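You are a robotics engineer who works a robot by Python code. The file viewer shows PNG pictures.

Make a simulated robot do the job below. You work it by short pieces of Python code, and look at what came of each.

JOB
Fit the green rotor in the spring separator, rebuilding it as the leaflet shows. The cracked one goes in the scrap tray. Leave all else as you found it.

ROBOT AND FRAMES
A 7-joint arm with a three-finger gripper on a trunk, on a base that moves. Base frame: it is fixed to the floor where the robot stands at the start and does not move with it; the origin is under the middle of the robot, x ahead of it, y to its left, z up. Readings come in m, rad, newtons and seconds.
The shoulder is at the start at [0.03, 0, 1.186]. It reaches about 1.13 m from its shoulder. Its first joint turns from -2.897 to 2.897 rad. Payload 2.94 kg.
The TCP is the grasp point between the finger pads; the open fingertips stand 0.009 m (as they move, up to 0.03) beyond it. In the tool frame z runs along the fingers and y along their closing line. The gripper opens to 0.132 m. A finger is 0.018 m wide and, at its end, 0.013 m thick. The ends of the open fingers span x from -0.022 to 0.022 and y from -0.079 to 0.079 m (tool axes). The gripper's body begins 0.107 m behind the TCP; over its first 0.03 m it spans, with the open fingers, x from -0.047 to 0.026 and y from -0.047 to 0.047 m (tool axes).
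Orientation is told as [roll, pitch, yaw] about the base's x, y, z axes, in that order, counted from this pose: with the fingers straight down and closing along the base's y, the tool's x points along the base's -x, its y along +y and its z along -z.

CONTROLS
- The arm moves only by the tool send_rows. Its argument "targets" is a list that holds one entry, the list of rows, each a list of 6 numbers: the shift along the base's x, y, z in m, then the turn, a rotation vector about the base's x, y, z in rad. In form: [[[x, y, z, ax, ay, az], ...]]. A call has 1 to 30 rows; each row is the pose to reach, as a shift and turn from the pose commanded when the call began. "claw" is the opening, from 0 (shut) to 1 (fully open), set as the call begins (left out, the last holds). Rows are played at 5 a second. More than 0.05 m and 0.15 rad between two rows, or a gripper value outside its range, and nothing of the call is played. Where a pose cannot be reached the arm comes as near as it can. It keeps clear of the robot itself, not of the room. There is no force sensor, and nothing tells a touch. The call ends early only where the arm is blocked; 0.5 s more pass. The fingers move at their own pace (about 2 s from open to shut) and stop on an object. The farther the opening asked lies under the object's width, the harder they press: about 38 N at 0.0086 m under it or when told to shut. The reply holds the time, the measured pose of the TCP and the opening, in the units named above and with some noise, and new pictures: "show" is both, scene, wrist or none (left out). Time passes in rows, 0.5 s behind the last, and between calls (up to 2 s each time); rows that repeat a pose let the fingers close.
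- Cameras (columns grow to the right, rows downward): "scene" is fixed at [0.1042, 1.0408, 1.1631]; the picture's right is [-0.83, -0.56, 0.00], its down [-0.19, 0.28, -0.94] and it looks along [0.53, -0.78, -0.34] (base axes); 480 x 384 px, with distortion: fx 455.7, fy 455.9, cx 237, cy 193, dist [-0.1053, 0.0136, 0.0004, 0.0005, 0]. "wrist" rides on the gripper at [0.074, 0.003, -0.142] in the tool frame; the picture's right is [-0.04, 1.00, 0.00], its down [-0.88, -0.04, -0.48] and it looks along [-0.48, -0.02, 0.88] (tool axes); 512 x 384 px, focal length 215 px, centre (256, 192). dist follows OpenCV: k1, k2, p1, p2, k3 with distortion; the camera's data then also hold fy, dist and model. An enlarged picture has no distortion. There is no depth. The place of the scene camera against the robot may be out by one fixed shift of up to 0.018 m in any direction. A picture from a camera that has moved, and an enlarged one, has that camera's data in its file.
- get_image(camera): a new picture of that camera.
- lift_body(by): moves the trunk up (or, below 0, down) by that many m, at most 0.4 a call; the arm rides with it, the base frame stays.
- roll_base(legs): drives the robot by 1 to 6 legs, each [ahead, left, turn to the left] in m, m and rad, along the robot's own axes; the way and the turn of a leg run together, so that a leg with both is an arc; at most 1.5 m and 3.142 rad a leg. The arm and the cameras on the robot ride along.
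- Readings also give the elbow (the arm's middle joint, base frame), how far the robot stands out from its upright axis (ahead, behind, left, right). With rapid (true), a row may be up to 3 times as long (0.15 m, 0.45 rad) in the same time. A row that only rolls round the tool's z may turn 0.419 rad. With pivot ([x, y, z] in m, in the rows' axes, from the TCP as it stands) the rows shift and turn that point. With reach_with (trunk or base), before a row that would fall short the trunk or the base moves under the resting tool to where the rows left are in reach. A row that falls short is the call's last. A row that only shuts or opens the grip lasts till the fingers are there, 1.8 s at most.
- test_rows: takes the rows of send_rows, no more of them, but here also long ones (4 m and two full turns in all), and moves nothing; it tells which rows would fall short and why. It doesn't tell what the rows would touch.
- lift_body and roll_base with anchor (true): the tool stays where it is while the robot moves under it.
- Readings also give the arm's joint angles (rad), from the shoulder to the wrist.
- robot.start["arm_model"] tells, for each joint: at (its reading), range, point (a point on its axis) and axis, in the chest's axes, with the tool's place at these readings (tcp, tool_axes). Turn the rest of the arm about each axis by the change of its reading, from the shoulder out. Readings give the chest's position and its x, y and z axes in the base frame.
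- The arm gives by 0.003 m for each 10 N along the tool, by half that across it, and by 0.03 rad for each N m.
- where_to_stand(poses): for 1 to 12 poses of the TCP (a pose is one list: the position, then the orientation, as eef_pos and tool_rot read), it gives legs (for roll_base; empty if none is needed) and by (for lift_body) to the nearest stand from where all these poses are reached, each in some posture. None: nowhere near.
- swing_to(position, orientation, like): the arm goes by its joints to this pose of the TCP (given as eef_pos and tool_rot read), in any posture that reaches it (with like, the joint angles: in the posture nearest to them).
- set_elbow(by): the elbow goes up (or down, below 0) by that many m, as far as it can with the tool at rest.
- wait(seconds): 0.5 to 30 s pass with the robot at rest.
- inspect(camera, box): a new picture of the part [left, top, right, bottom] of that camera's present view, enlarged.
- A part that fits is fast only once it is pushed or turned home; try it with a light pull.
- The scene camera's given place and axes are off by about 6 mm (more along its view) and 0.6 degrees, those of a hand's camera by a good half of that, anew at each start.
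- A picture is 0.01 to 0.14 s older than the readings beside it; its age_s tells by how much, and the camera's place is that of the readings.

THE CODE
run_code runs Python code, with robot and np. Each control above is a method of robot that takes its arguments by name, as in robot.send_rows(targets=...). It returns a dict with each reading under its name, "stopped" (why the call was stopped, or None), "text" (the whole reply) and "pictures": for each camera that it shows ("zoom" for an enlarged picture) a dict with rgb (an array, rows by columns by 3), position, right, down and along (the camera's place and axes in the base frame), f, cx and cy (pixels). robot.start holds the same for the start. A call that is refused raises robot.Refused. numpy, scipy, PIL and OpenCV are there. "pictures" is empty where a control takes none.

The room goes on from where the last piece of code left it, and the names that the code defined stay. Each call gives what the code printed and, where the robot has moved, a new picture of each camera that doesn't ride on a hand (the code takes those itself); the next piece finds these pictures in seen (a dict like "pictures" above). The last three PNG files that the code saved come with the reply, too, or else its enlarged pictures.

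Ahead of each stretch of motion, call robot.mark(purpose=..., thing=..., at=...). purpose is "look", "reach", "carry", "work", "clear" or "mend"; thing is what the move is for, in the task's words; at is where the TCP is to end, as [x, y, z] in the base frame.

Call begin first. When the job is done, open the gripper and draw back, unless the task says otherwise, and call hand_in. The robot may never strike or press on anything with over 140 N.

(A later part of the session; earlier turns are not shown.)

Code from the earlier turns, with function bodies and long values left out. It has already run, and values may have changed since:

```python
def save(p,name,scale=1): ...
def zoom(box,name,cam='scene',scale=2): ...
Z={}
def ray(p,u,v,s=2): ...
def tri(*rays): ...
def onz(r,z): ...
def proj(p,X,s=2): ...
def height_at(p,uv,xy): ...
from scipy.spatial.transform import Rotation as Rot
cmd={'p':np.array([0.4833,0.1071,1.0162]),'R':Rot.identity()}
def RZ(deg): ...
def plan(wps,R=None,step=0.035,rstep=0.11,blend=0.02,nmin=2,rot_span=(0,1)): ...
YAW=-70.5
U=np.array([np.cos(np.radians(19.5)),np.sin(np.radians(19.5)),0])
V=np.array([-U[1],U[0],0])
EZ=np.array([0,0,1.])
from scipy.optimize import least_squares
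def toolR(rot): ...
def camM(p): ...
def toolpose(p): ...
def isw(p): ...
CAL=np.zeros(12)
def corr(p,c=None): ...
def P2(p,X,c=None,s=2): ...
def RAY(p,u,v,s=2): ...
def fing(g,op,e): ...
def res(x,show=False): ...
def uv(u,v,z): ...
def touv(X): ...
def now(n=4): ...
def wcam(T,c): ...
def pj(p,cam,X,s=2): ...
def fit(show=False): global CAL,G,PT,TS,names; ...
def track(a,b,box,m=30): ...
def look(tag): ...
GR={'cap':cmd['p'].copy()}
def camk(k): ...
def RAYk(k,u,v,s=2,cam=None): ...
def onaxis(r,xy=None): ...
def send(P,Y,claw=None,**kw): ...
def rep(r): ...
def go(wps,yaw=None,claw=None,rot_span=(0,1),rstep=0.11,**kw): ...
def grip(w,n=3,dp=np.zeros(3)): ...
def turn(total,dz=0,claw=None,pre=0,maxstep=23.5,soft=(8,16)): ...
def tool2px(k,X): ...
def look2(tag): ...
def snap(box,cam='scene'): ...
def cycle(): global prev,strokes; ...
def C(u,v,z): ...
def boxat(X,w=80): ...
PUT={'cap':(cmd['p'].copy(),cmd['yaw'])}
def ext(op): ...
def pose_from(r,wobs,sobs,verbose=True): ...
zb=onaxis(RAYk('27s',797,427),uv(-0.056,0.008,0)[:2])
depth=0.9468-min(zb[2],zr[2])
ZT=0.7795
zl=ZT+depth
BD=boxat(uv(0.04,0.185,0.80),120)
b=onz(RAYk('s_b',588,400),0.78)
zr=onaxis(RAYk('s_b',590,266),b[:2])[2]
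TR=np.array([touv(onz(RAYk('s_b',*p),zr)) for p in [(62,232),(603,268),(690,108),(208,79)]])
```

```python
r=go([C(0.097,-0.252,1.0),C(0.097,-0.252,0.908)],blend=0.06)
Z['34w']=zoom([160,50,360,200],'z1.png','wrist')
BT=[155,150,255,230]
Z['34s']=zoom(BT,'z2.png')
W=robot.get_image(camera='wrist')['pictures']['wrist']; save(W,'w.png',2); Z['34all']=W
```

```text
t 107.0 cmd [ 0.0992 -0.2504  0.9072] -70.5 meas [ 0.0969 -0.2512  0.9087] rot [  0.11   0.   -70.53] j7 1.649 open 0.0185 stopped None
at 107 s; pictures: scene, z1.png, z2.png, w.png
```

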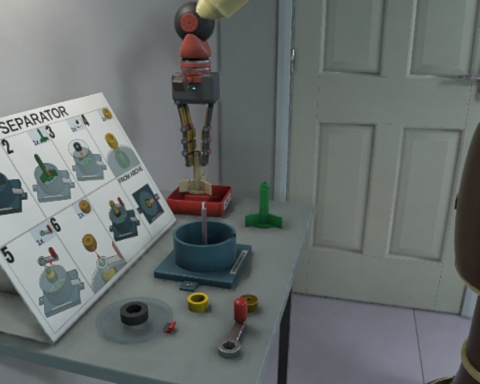

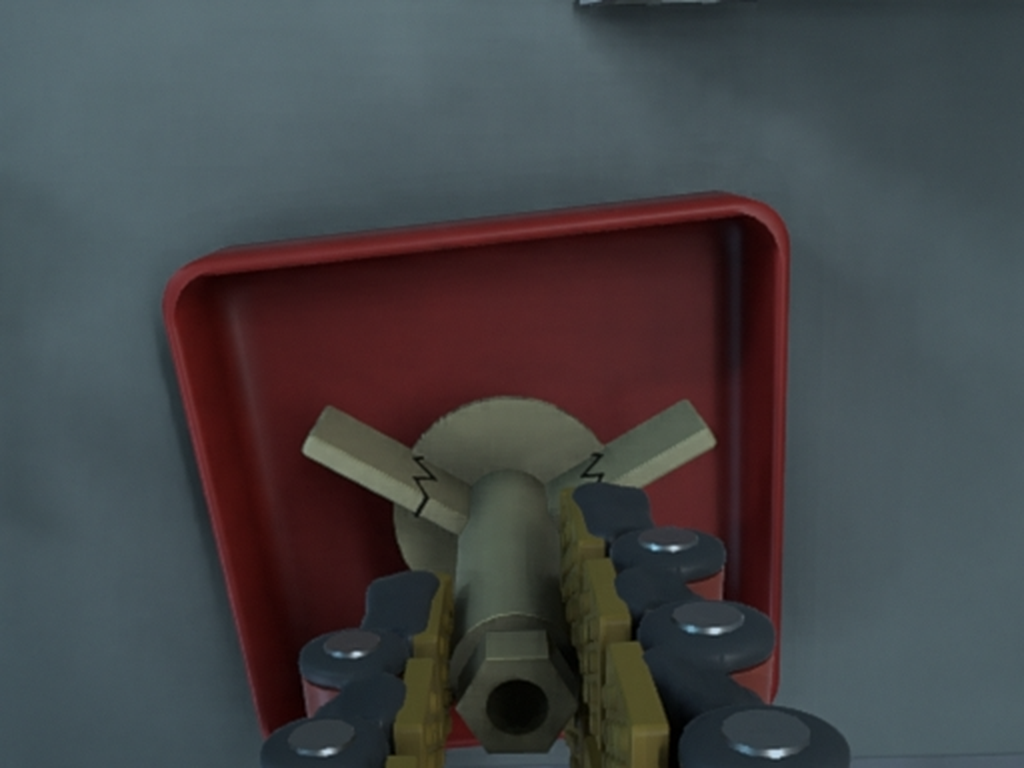

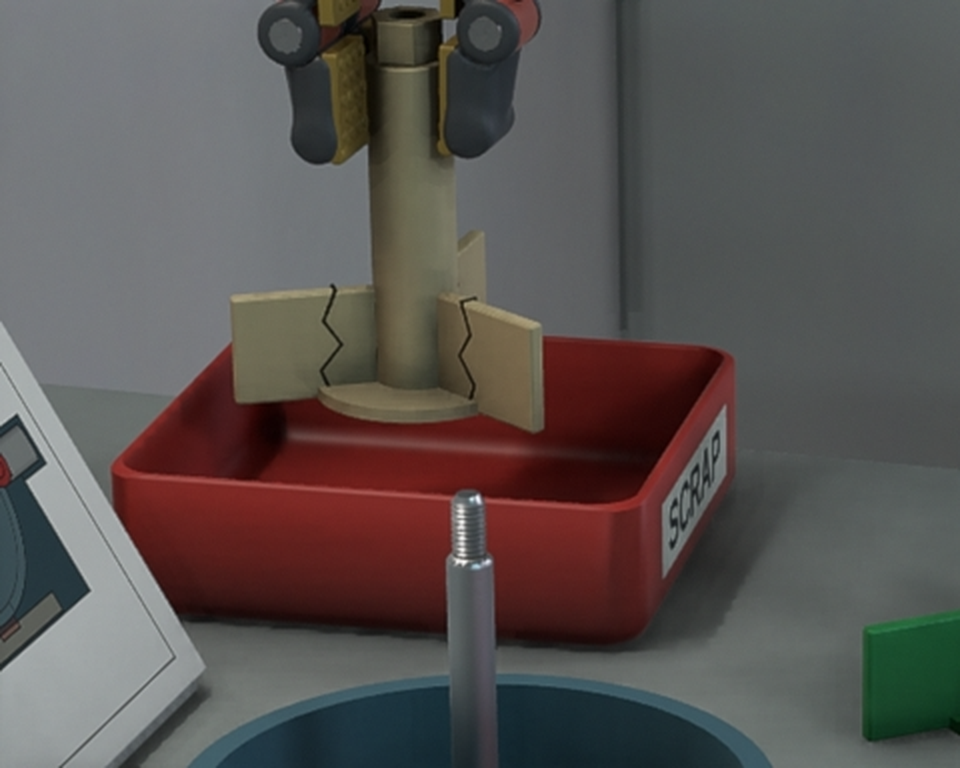

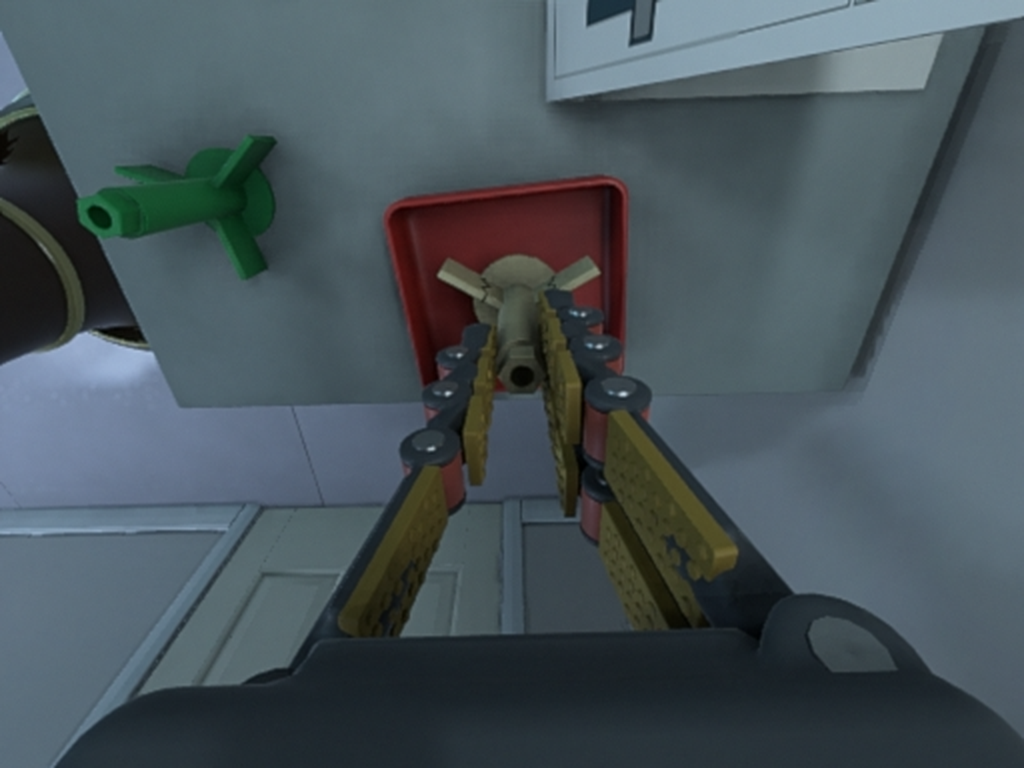

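```python
t=(np.array(r['eef_pos']),toolR(r['tool_rot'])); cam=wcam(t,CAL)
print('near rim',[touv(onz(RAYk('34w',*p,cam=cam),0.812)) for p in [(168,290),(230,262),(730,205),(786,240),(780,690),(262,735),(470,743)]])
Z['34g']=zoom([30,55,150,145],'z1.png','wrist')
```

```text
near rim [array([ 0.0319, -0.206 ,  0.812 ]), array([ 0.045 , -0.2015,  0.812 ]), array([ 0.1423, -0.1957,  0.812 ]), array([ 0.1535, -0.2024,  0.812 ]), array([ 0.1603, -0.3008,  0.812 ]), array([ 0.0357, -0.3074,  0.812 ]), array([ 0.086 , -0.3119,  0.812 ])]
at 107 s; pictures: z1.png
```

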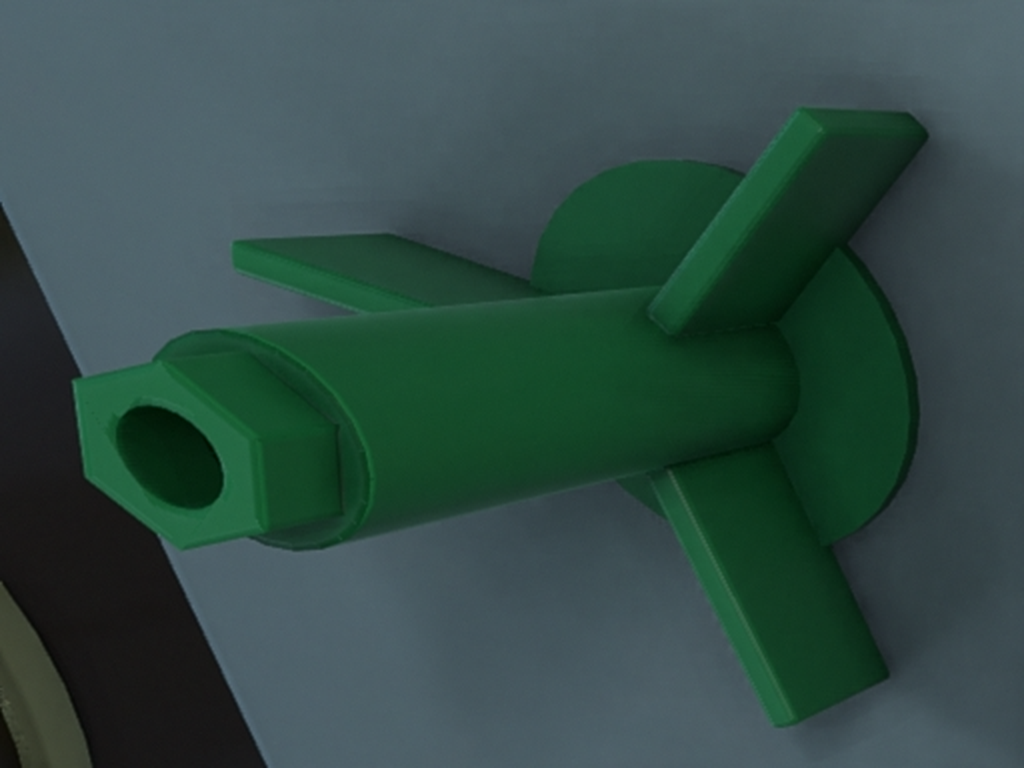

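```python
X,e=tri(RAYk('34g',170,457,cam=cam),RAYk('s_a',332,122),RAYk('w1g',406,653)); print('gtop',touv(X),e)
B=np.array([touv(onz(RAYk('34g',*p,cam=cam),0.8052)) for p in [(812,117),(234,257),(786,724)]]); c=B.mean(0); print('blades',c,np.linalg.norm(B-c,axis=1),np.degrees(np.arctan2((B-c)[:,1],(B-c)[:,0])))
H=np.array([touv(onz(RAYk('34g',*p,cam=cam),X[2])) for p in [(74,380),(163,361),(256,438),(268,531),(184,548),(86,478)]]); c=H.mean(0); print('hex',c,np.linalg.norm(H-c,axis=1),np.degrees(np.arctan2((H-c)[:,1],(H-c)[:,0])))
r=go([C(0.096,-0.249,0.878)],step=0.015)
a=snap(BT)
r=go([C(0.096,-0.249,0.8695)],step=0.004)
Z['35s']=zoom(BT,'z2.png'); Z['35w']=snap([160,50,360,200],'wrist')
print(track(a,Z['35s'],(125,50,265,130),m=25),'expected',(P2(a,uv(0.096,-0.249,0.85))-P2(a,uv(0.096,-0.249,0.8585)))/2)
```

```text
gtop [-0.0627 -0.1963  0.8693] [0.0006191374715191233, 0.0004210172083106807, 0.00020557100218583177]
blades [-0.0621 -0.1961  0.8052] [0.0424 0.0423 0.0422] [ 38.5216 158.6157 -81.5358]
hex [-0.0617 -0.1961  0.8693] [0.0086 0.0085 0.0084 0.0086 0.0083 0.0088] [ 129.1655   67.6654    8.5319  -50.0896 -110.6664 -171.0153]
t 108.1 cmd [ 0.0982 -0.2474  0.8772] -70.5 meas [ 0.097  -0.2488  0.8787] rot [  0.11   0.   -70.53] j7 1.653 open 0.0185 stopped None
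t 109.0 cmd [ 0.0982 -0.2474  0.8687] -70.5 meas [ 0.0972 -0.2481  0.8735] rot [  0.11   0.   -70.53] j7 1.653 open 0.0185 stopped None
(array([ 0.9009, 14.3064]), np.float32(0.99030805)) expected [ 0.4954 17.6748]
at 109 s; pictures: scene, z2.png
```

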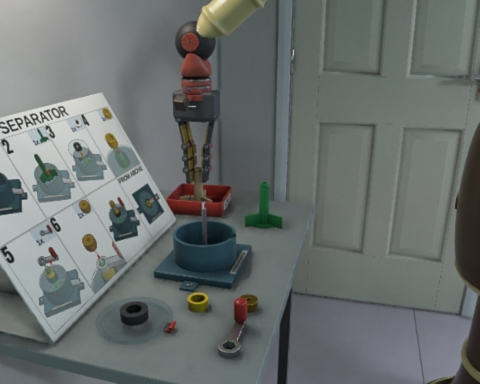

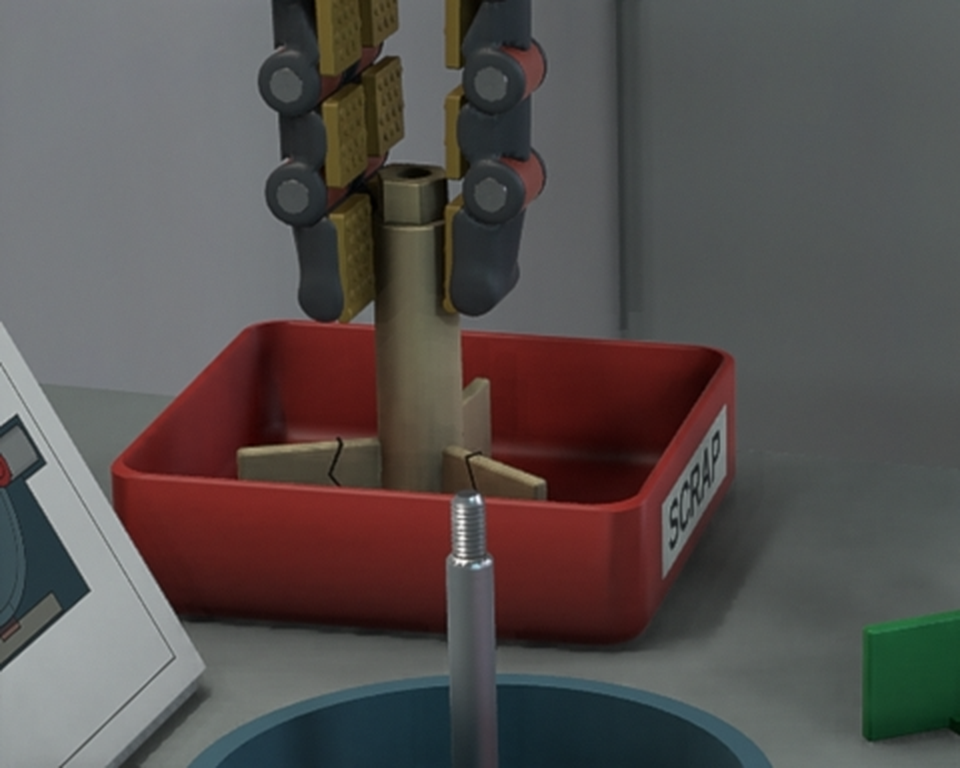

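```python
robot.mark(purpose='clear',thing='cracked rotor',at=list(uv(0.096,-0.249,0.93)))
r=grip(0.042,1)
GU,GV=-0.0624,-0.1962
robot.mark(purpose='reach',thing='green rotor',at=list(uv(GU,GV,0.868)))
r=go([C(0.096,-0.249,0.945),C(GU,GV,0.945),C(GU,GV,0.8675)],yaw=YAW+8.5,rot_span=(0.25,0.8),blend=0.03)
BG=[225,165,305,229]
Z['36w']=zoom([180,95,340,215],'z1.png','wrist')
Z['36s']=zoom(BG,'z2.png')
Z['36t']=zoom(BT,'z3.png')
print(tool2px('36w',[0,0,-0.0015]),tool2px('36w',[0,0,0.0095]),tool2px('36w',[0,0,0.086]))
```

```text
t 109.9 cmd [ 0.0982 -0.2474  0.8687] -70.5 meas [ 0.0965 -0.2499  0.8715] rot [  0.     0.   -70.53] j7 1.653 open 0.0424 stopped None
t 112.8 cmd [-0.0602 -0.1946  0.8667] -62.0 meas [-0.0617 -0.1957  0.8678] rot [  0.     0.06 -61.94] j7 1.613 open 0.0424 stopped None
[511.4972 599.2324] [510.245  555.5038] [504.4531 353.2428]
at 113 s; pictures: scene, z1.png, z2.png, z3.png
```

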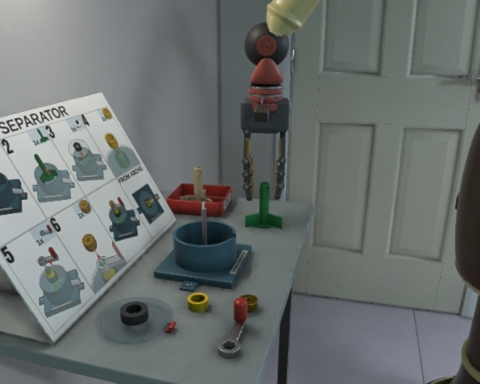

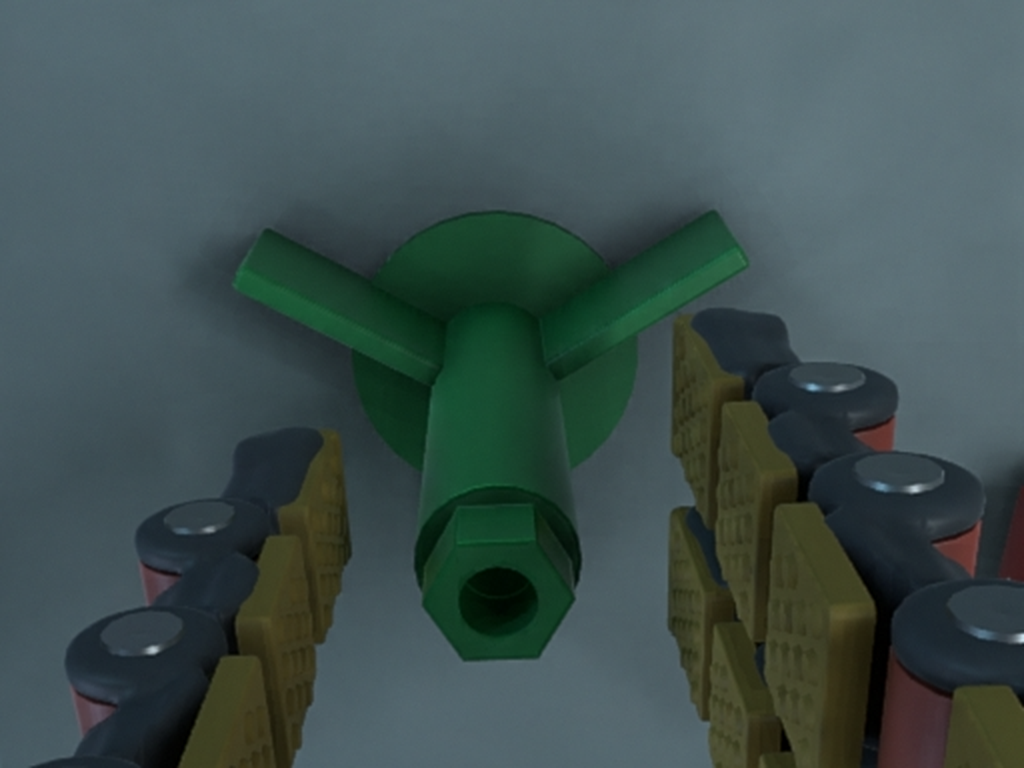

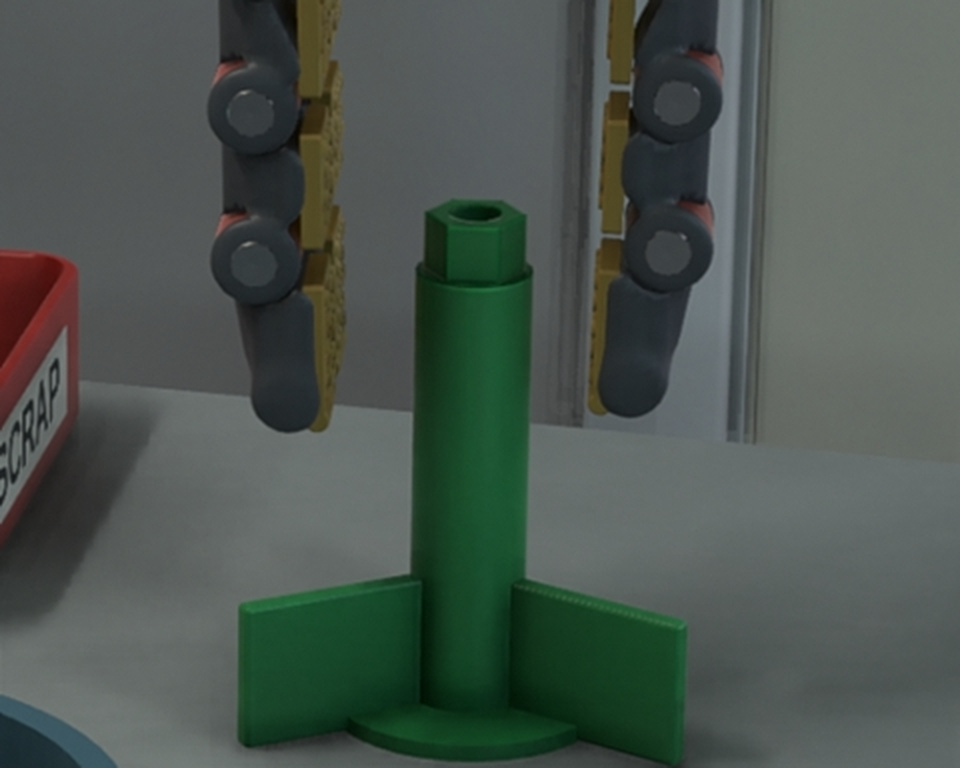

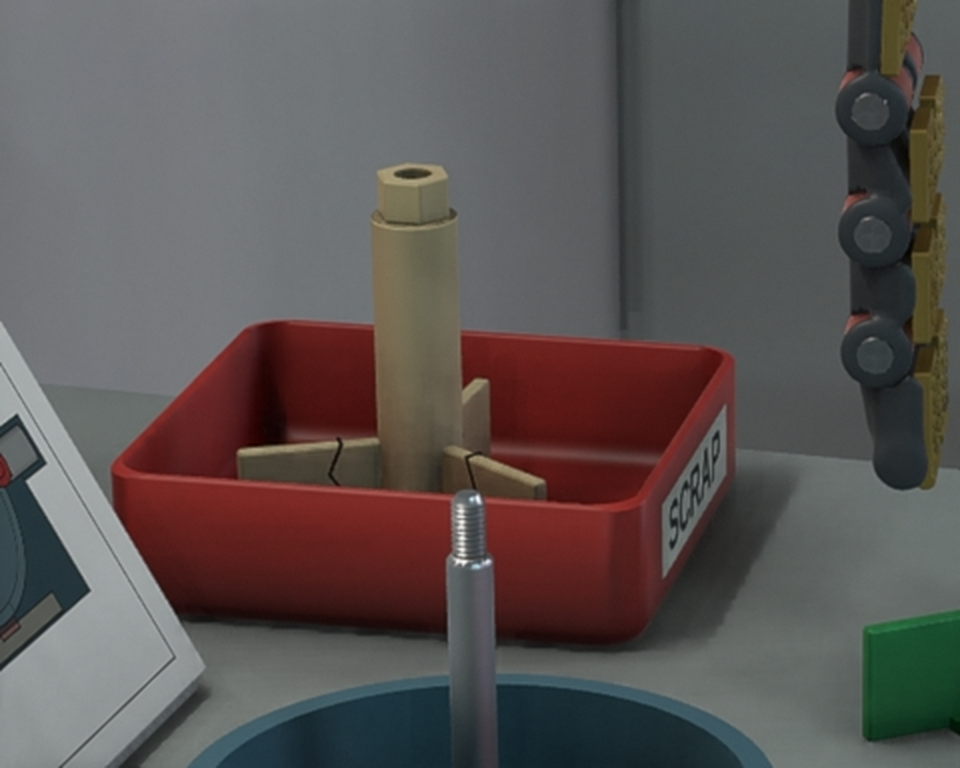

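```python
ty=np.array([np.cos(np.radians(28)),np.sin(np.radians(28)),0])
r=send([cmd['p']-0.0022*ty]*3,[cmd['yaw']]*3,claw=0.009)
Z['37w']=snap([180,95,340,215],'wrist'); Z['37s']=snap(BG)
print('moved',track(Z['36s'],Z['37s'],(115,280,350,380),m=12))
robot.mark(purpose='carry',thing='green rotor',at=list(uv(0,0,0.8825)))
r=go([C(GU-0.002,GV,0.99),C(0,0,1.012),C(0.0003,0.0003,0.990)],yaw=YAW,rot_span=(0.2,0.8),blend=0.05)
Z['38w']=zoom([180,75,340,195],'z1.png','wrist')
Z['38s']=zoom([150,130,260,218],'z2.png')
Z['38t']=zoom([165,160,245,224],'z3.png')
```

```text
t 113.7 cmd [-0.0624 -0.1949  0.8667] -62.0 meas [-0.0634 -0.195   0.868 ] rot [ -0.06   0.06 -61.94] j7 1.613 open 0.0184 stopped None
moved (array([ 0.0592, -0.0415]), np.float32(0.9885077))
t 116.7 cmd [0.0025 0.0019 0.9892] -70.5 meas [0.0006 0.0018 0.9913] rot [ -0.17   0.06 -70.59] j7 2.023 open 0.0184 stopped None
at 117 s; pictures: scene, z1.png, z2.png, z3.png
```

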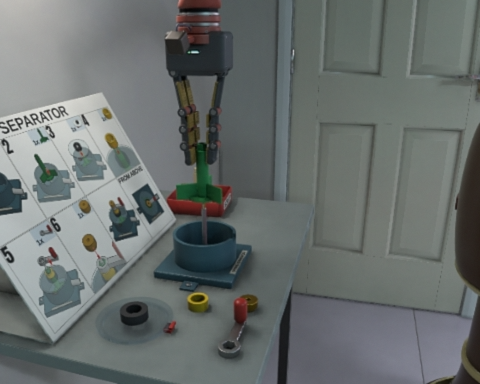

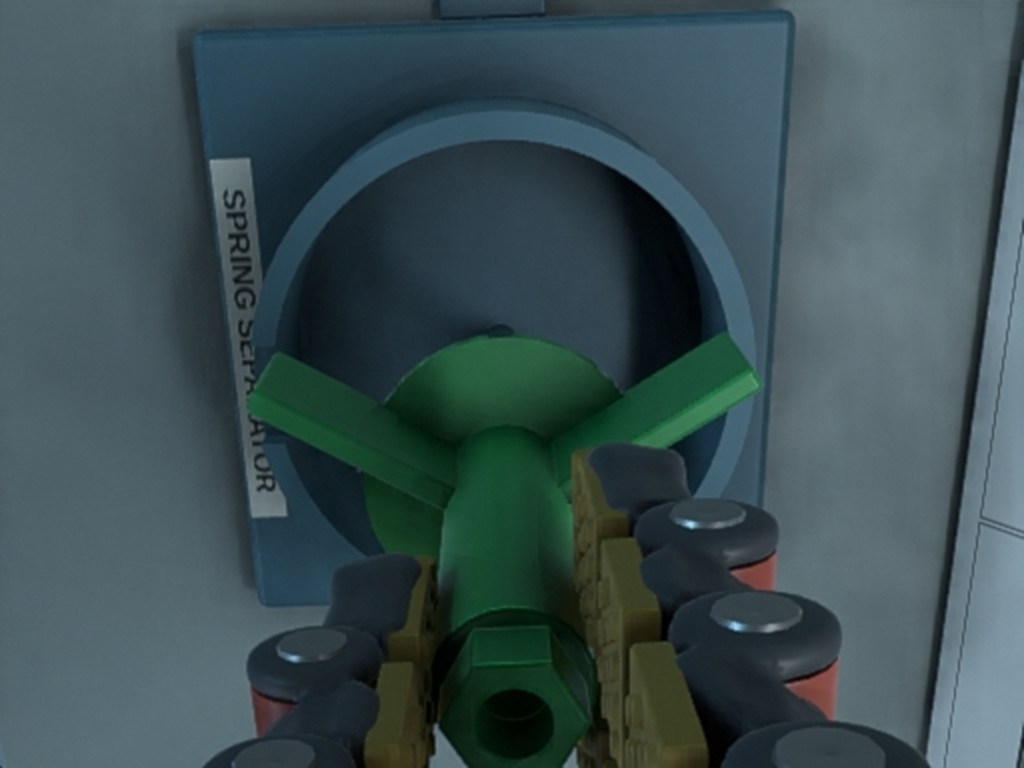

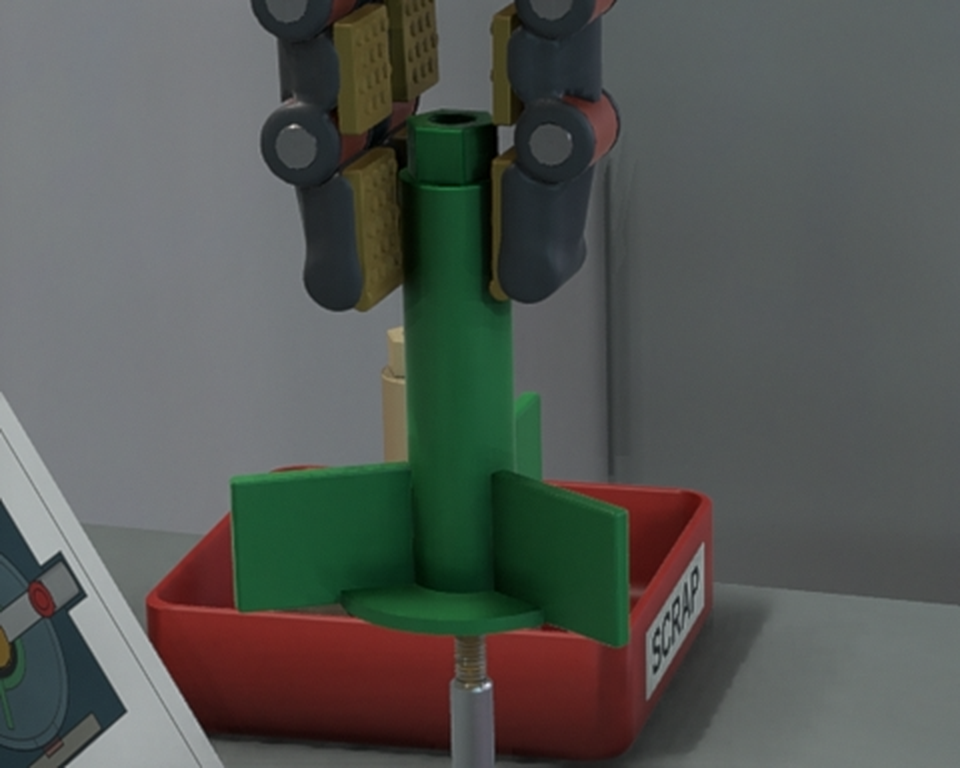

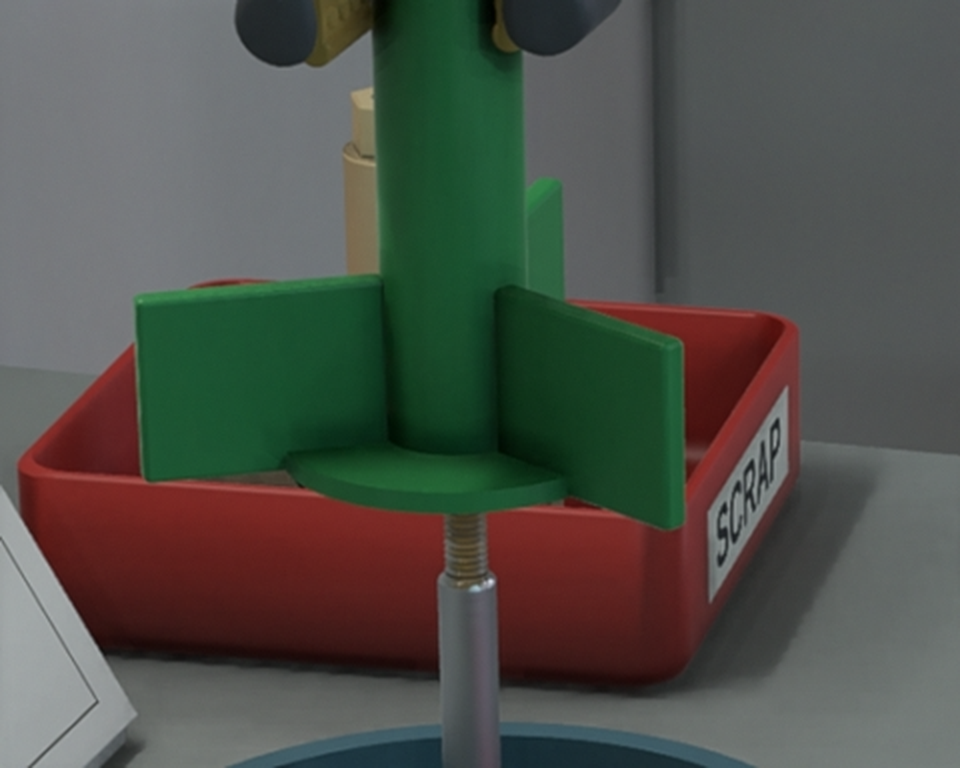

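```python
t=pose_from(r,[('pFL','38w',198,36),('pBL','38w',789,15),('pFR','38w',259,603)],[('nd','38s',297,146),('td','38s',551,145)])
cam=wcam(t,CAL); sc=corr(Z['s_b'])
def rotor_fit(obs,cam,x0):
    def model(x):
        Rm=Rot.from_rotvec([x[3],x[4],0]).as_matrix(); b=uv(x[0],x[1],x[2]); M={}
        for n,a in (('A',30),('B',150),('C',-90)):
            d=np.cos(np.radians(a)+x[5])*U+np.sin(np.radians(a)+x[5])*V
            M[n+'t']=b+Rm@(0.0423*d+0.0250*EZ); M[n+'b']=b+Rm@(0.0423*d+0.0003*EZ)
        M['top']=b+Rm@(0.0892*EZ); return M
    def res(x):
        M=model(x); return np.concatenate([pj(Z[k],cam if isw(Z[k]) else sc,M[n])-[u,v] for n,k,u,v in obs])
    s=least_squares(res,x0,x_scale=0.001); M=model(s.x)
    print('bottom uvz',s.x[:3],'top',touv(M['top']),'yaw',np.degrees(s.x[5]).round(2),'res',s.fun.round(1)); return s.x
x=rotor_fit([('Bt','38w',256,402),('At','38w',754,380),('top','38w',514,723),('top','38s',452,118),('At','38t',141,300),('Ab','38t',149,478),('Bt','38t',675,343),('Bb','38t',676,526),('Ct','38t',552,182)],cam,[0,0,0.902,0,0,0])
print('shaft centre vs axis in scene',[(P2(Z['38t'],uv(0,0,z)).round(1)) for z in (0.895,0.932,0.955)])
```

```text
true uvz [0.0001 0.0006 0.9914] rpy [ -0.06   0.04 -70.48] res [-1.  -0.6  0.1  0.6  0.9  0.1 -1.1  0.3  1.3 -0.3]
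bottom uvz [ 0.0003 -0.0002  0.9018] top [ 0.0006 -0.      0.991 ] yaw -0.2 res [-3.2 -0.7  0.9  0.8  1.9  0.6  1.8  0.9 -1.9  0.7 -1.1 -0.9 -0.   2.2
  1.7 -0.7  0.  -1. ]
shaft centre vs axis in scene [array([463.6, 497. ]), array([457.3, 236.3]), array([453.3,  69.6])]
at 117 s; pictures: none, as the robot has not moved
```

```python
r=go([cmd['p']-0.0004*U-0.028*EZ],step=0.006)
Z['39s']=zoom([150,150,260,238],'z2.png')
Z['39w']=zoom([180,75,340,195],'z1.png','wrist')
print('in hand',track(Z['38w'],Z['39w'],(225,305,295,380),m=12))
```

```text
t 118.6 cmd [0.0021 0.0019 0.9612] -70.5 meas [0.0006 0.0011 0.9632] rot [ -0.29   0.06 -70.59] j7 2.023 open 0.0184 stopped None
in hand (array([0.0048, 0.0318]), np.float32(0.9922918))
at 119 s; pictures: scene, z2.png, z1.png
```

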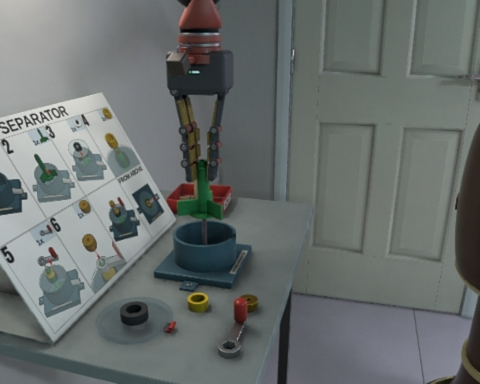

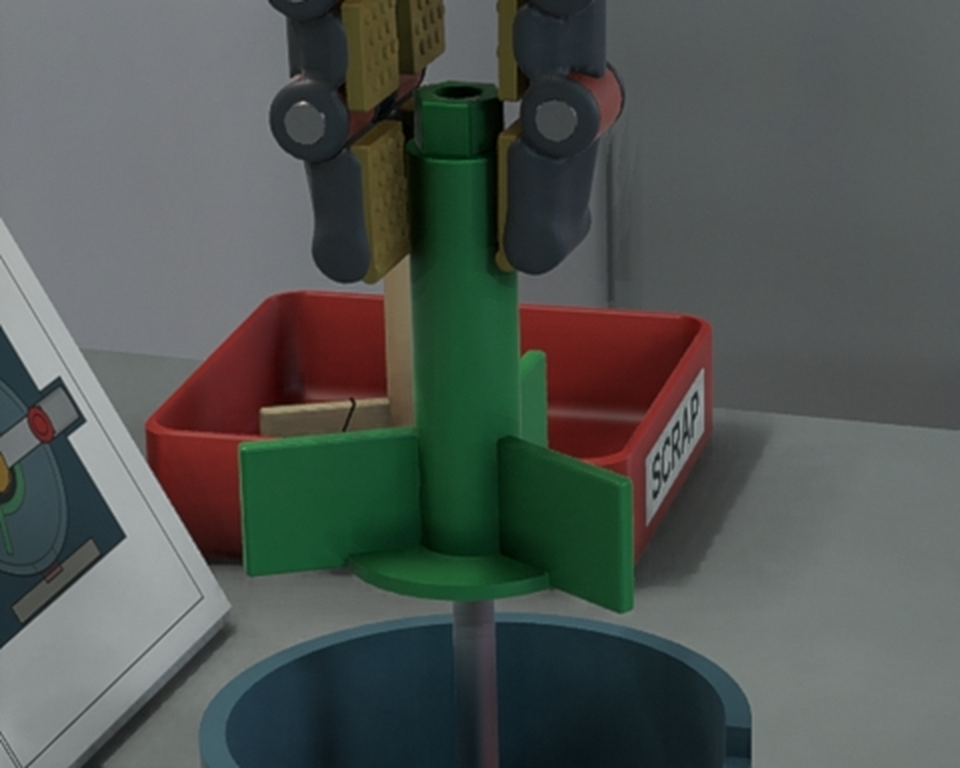

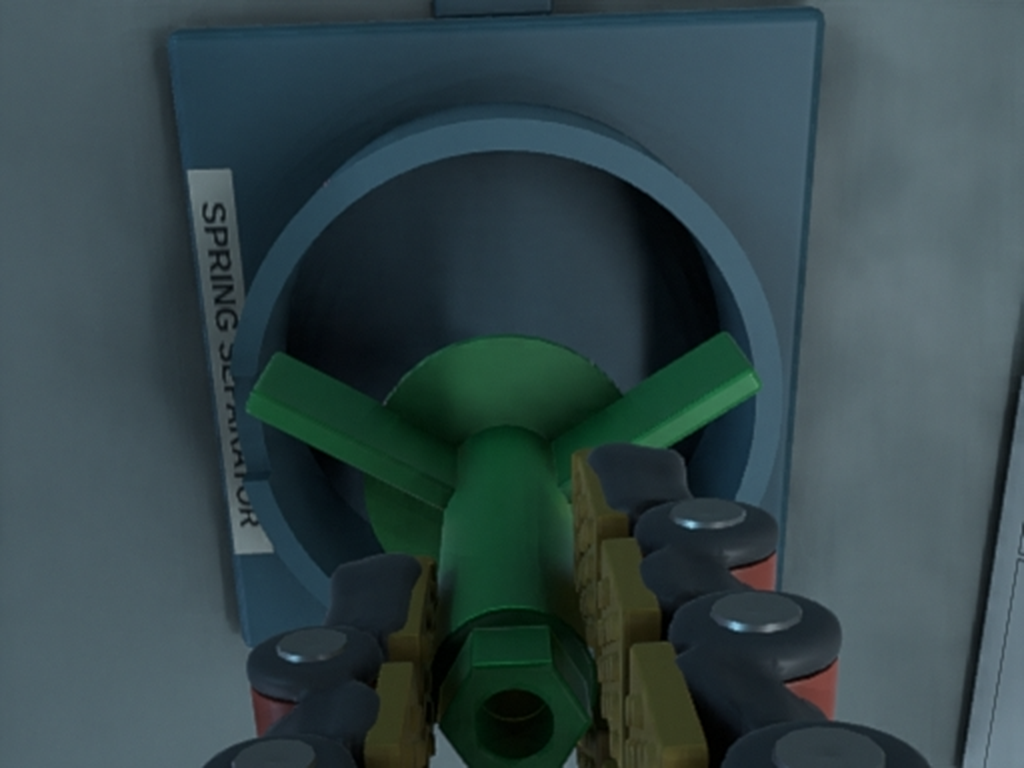

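```python
p=cmd['p'].copy(); p[2]=0.8805
r=go([p],step=0.013)
Z['40s']=zoom([165,185,245,249],'z2.png')
Z['40w']=zoom([180,105,340,225],'z1.png','wrist')
```

```text
t 120.7 cmd [0.0021 0.0019 0.8805] -70.5 meas [0.0009 0.0003 0.8817] rot [ -0.29   0.06 -70.59] j7 2.023 open 0.0184 stopped None
at 121 s; pictures: scene, z2.png, z1.png
```

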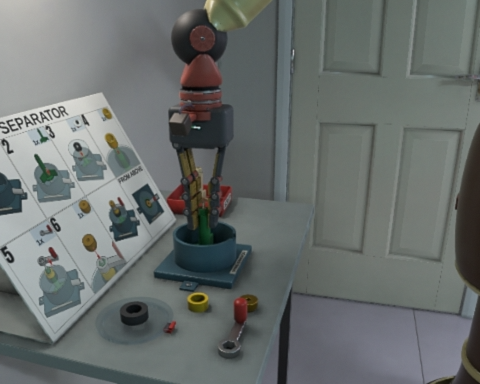

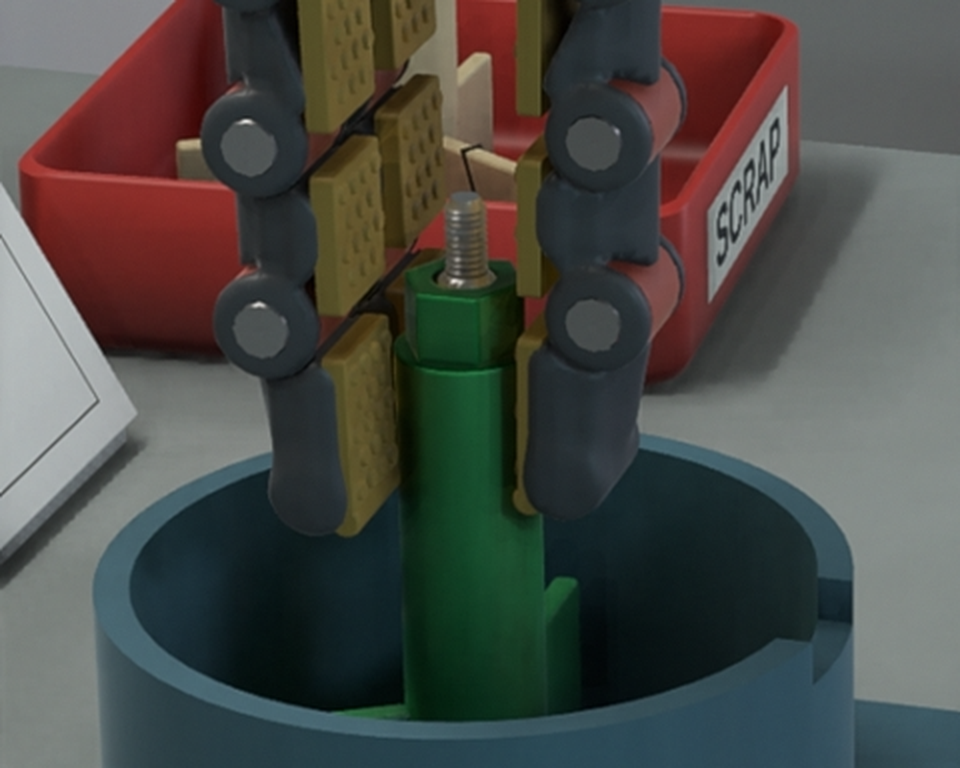

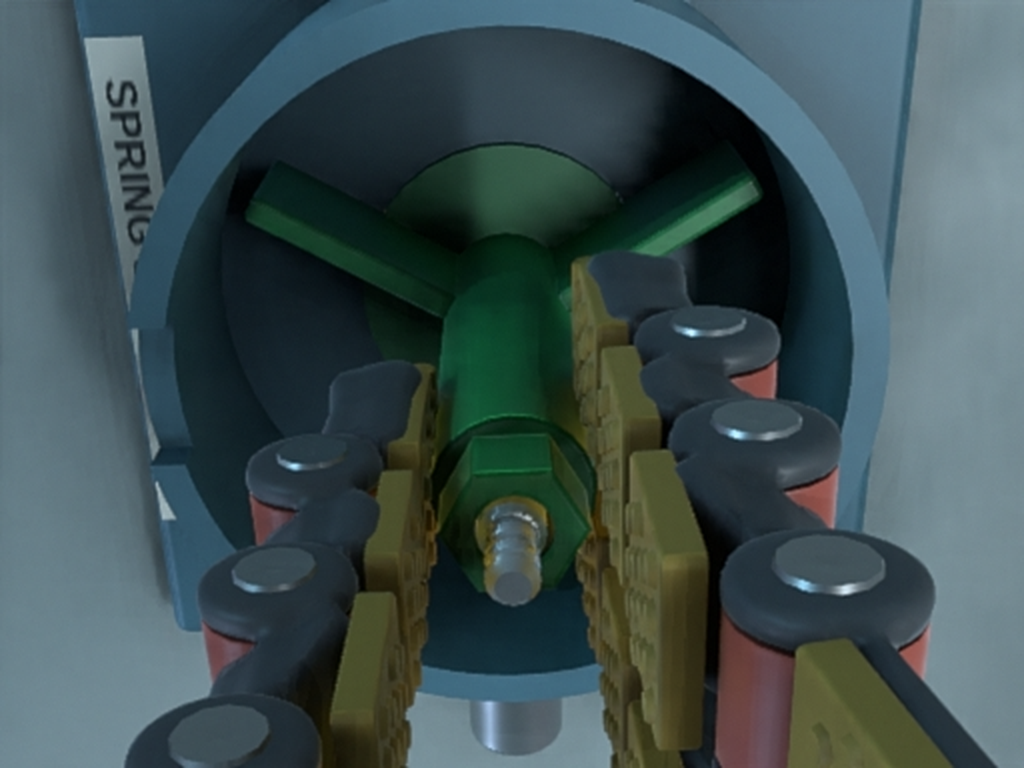

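```python
robot.mark(purpose='clear',thing='green rotor',at=list(uv(0,0,0.94)))
r=grip(0.052,1)
robot.mark(purpose='reach',thing='lid',at=list(uv(0.04,0.187,0.821)))
pl=PUT['lid'][0]+0.0015*V
r=go([cmd['p']+0.075*EZ,pl+0.11*EZ,pl],blend=0.035)
Z['41w']=zoom([180,105,340,225],'z1.png','wrist')
Z['41s']=zoom(BD,'z2.png')
Z['41t']=zoom([165,185,245,249],'z3.png')
```

```text
t 121.9 cmd [0.0021 0.0019 0.8805] -70.5 meas [0.0012 0.0001 0.8816] rot [ -0.29   0.06 -70.59] j7 2.023 open 0.0524 stopped None
t 125.2 cmd [0.0422 0.1881 0.8199] -70.5 meas [0.0406 0.1875 0.8214] rot [ -0.4   -0.06 -70.59] j7 2.204 open 0.0524 stopped None
at 125 s; pictures: scene, z1.png, z2.png, z3.png
```

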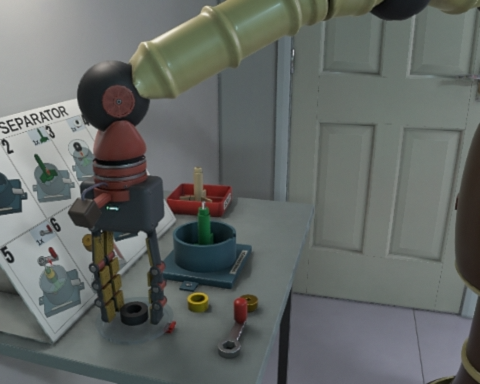

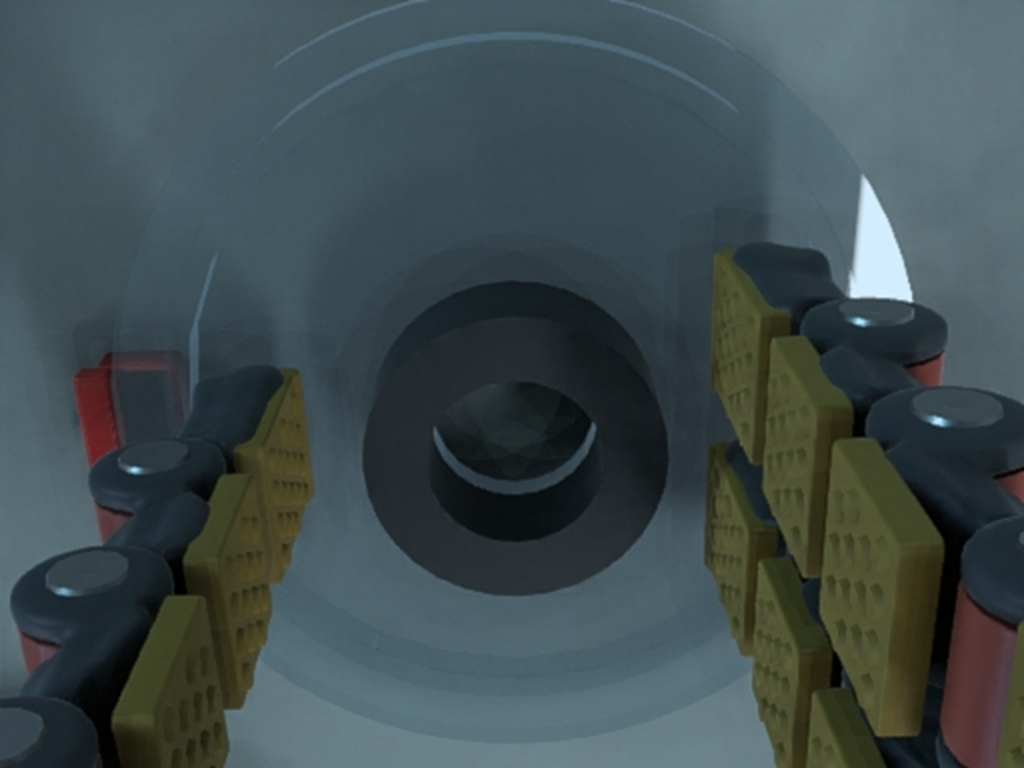

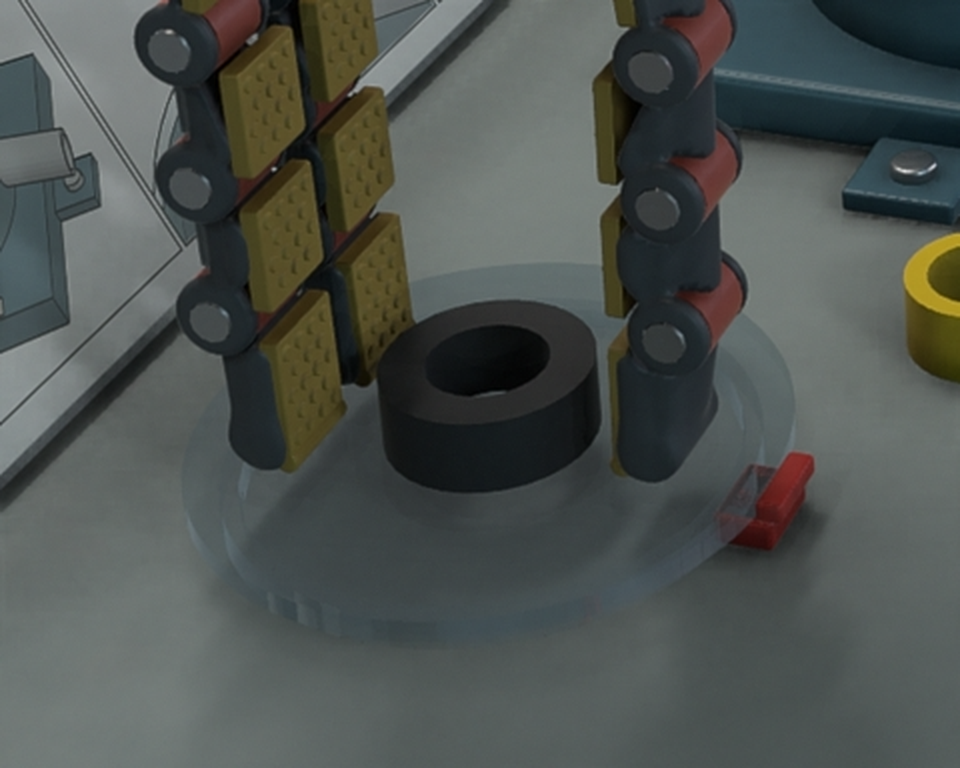

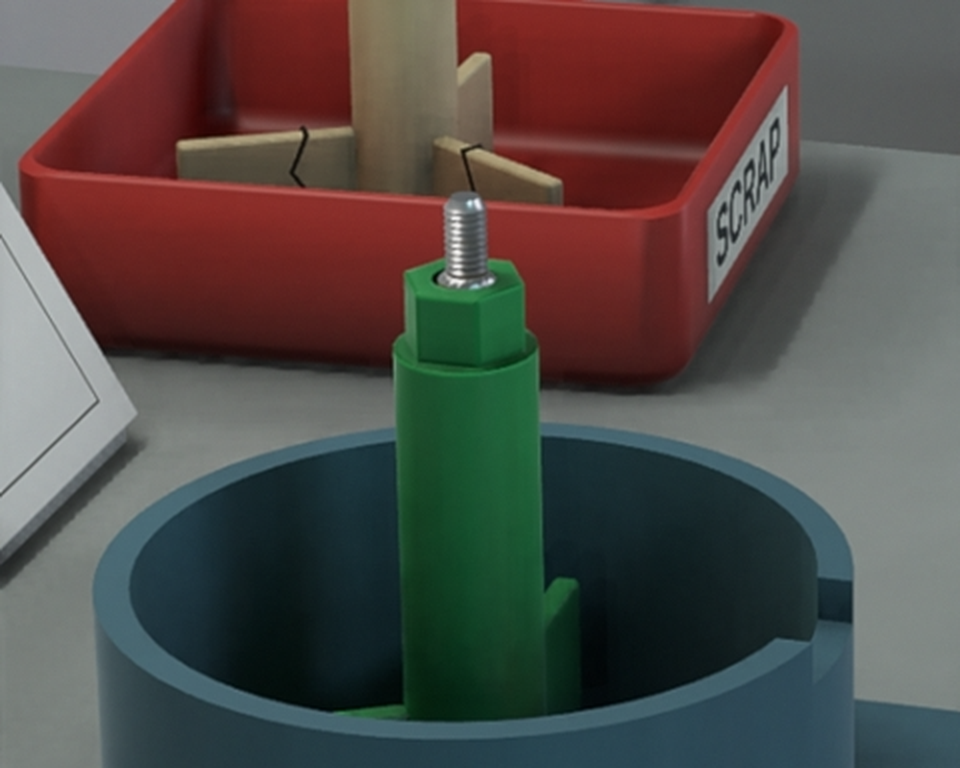

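```python
r=grip(0.026,1)
robot.mark(purpose='carry',thing='lid',at=list(uv(0,0,0.875)))
r=go([cmd['p']+0.135*EZ,C(0,0,0.965),C(0,0,0.925)],blend=0.035)
Z['42w']=zoom([180,105,340,225],'z1.png','wrist')
Z['42s']=zoom([160,175,250,247],'z2.png')
Z['42p']=zoom([170,30,350,180],'z3.png','wrist')
```

```text
t 126.3 cmd [0.0422 0.1881 0.8199] -70.5 meas [0.0407 0.1897 0.8209] rot [ -0.4   -0.06 -70.47] j7 2.204 open 0.0369 stopped None
t 129.4 cmd [0.0022 0.0016 0.9242] -70.5 meas [0.0003 0.0024 0.9255] rot [ -0.06   0.   -70.53] j7 2.026 open 0.0369 stopped None
at 129 s; pictures: scene, z1.png, z2.png, z3.png
```

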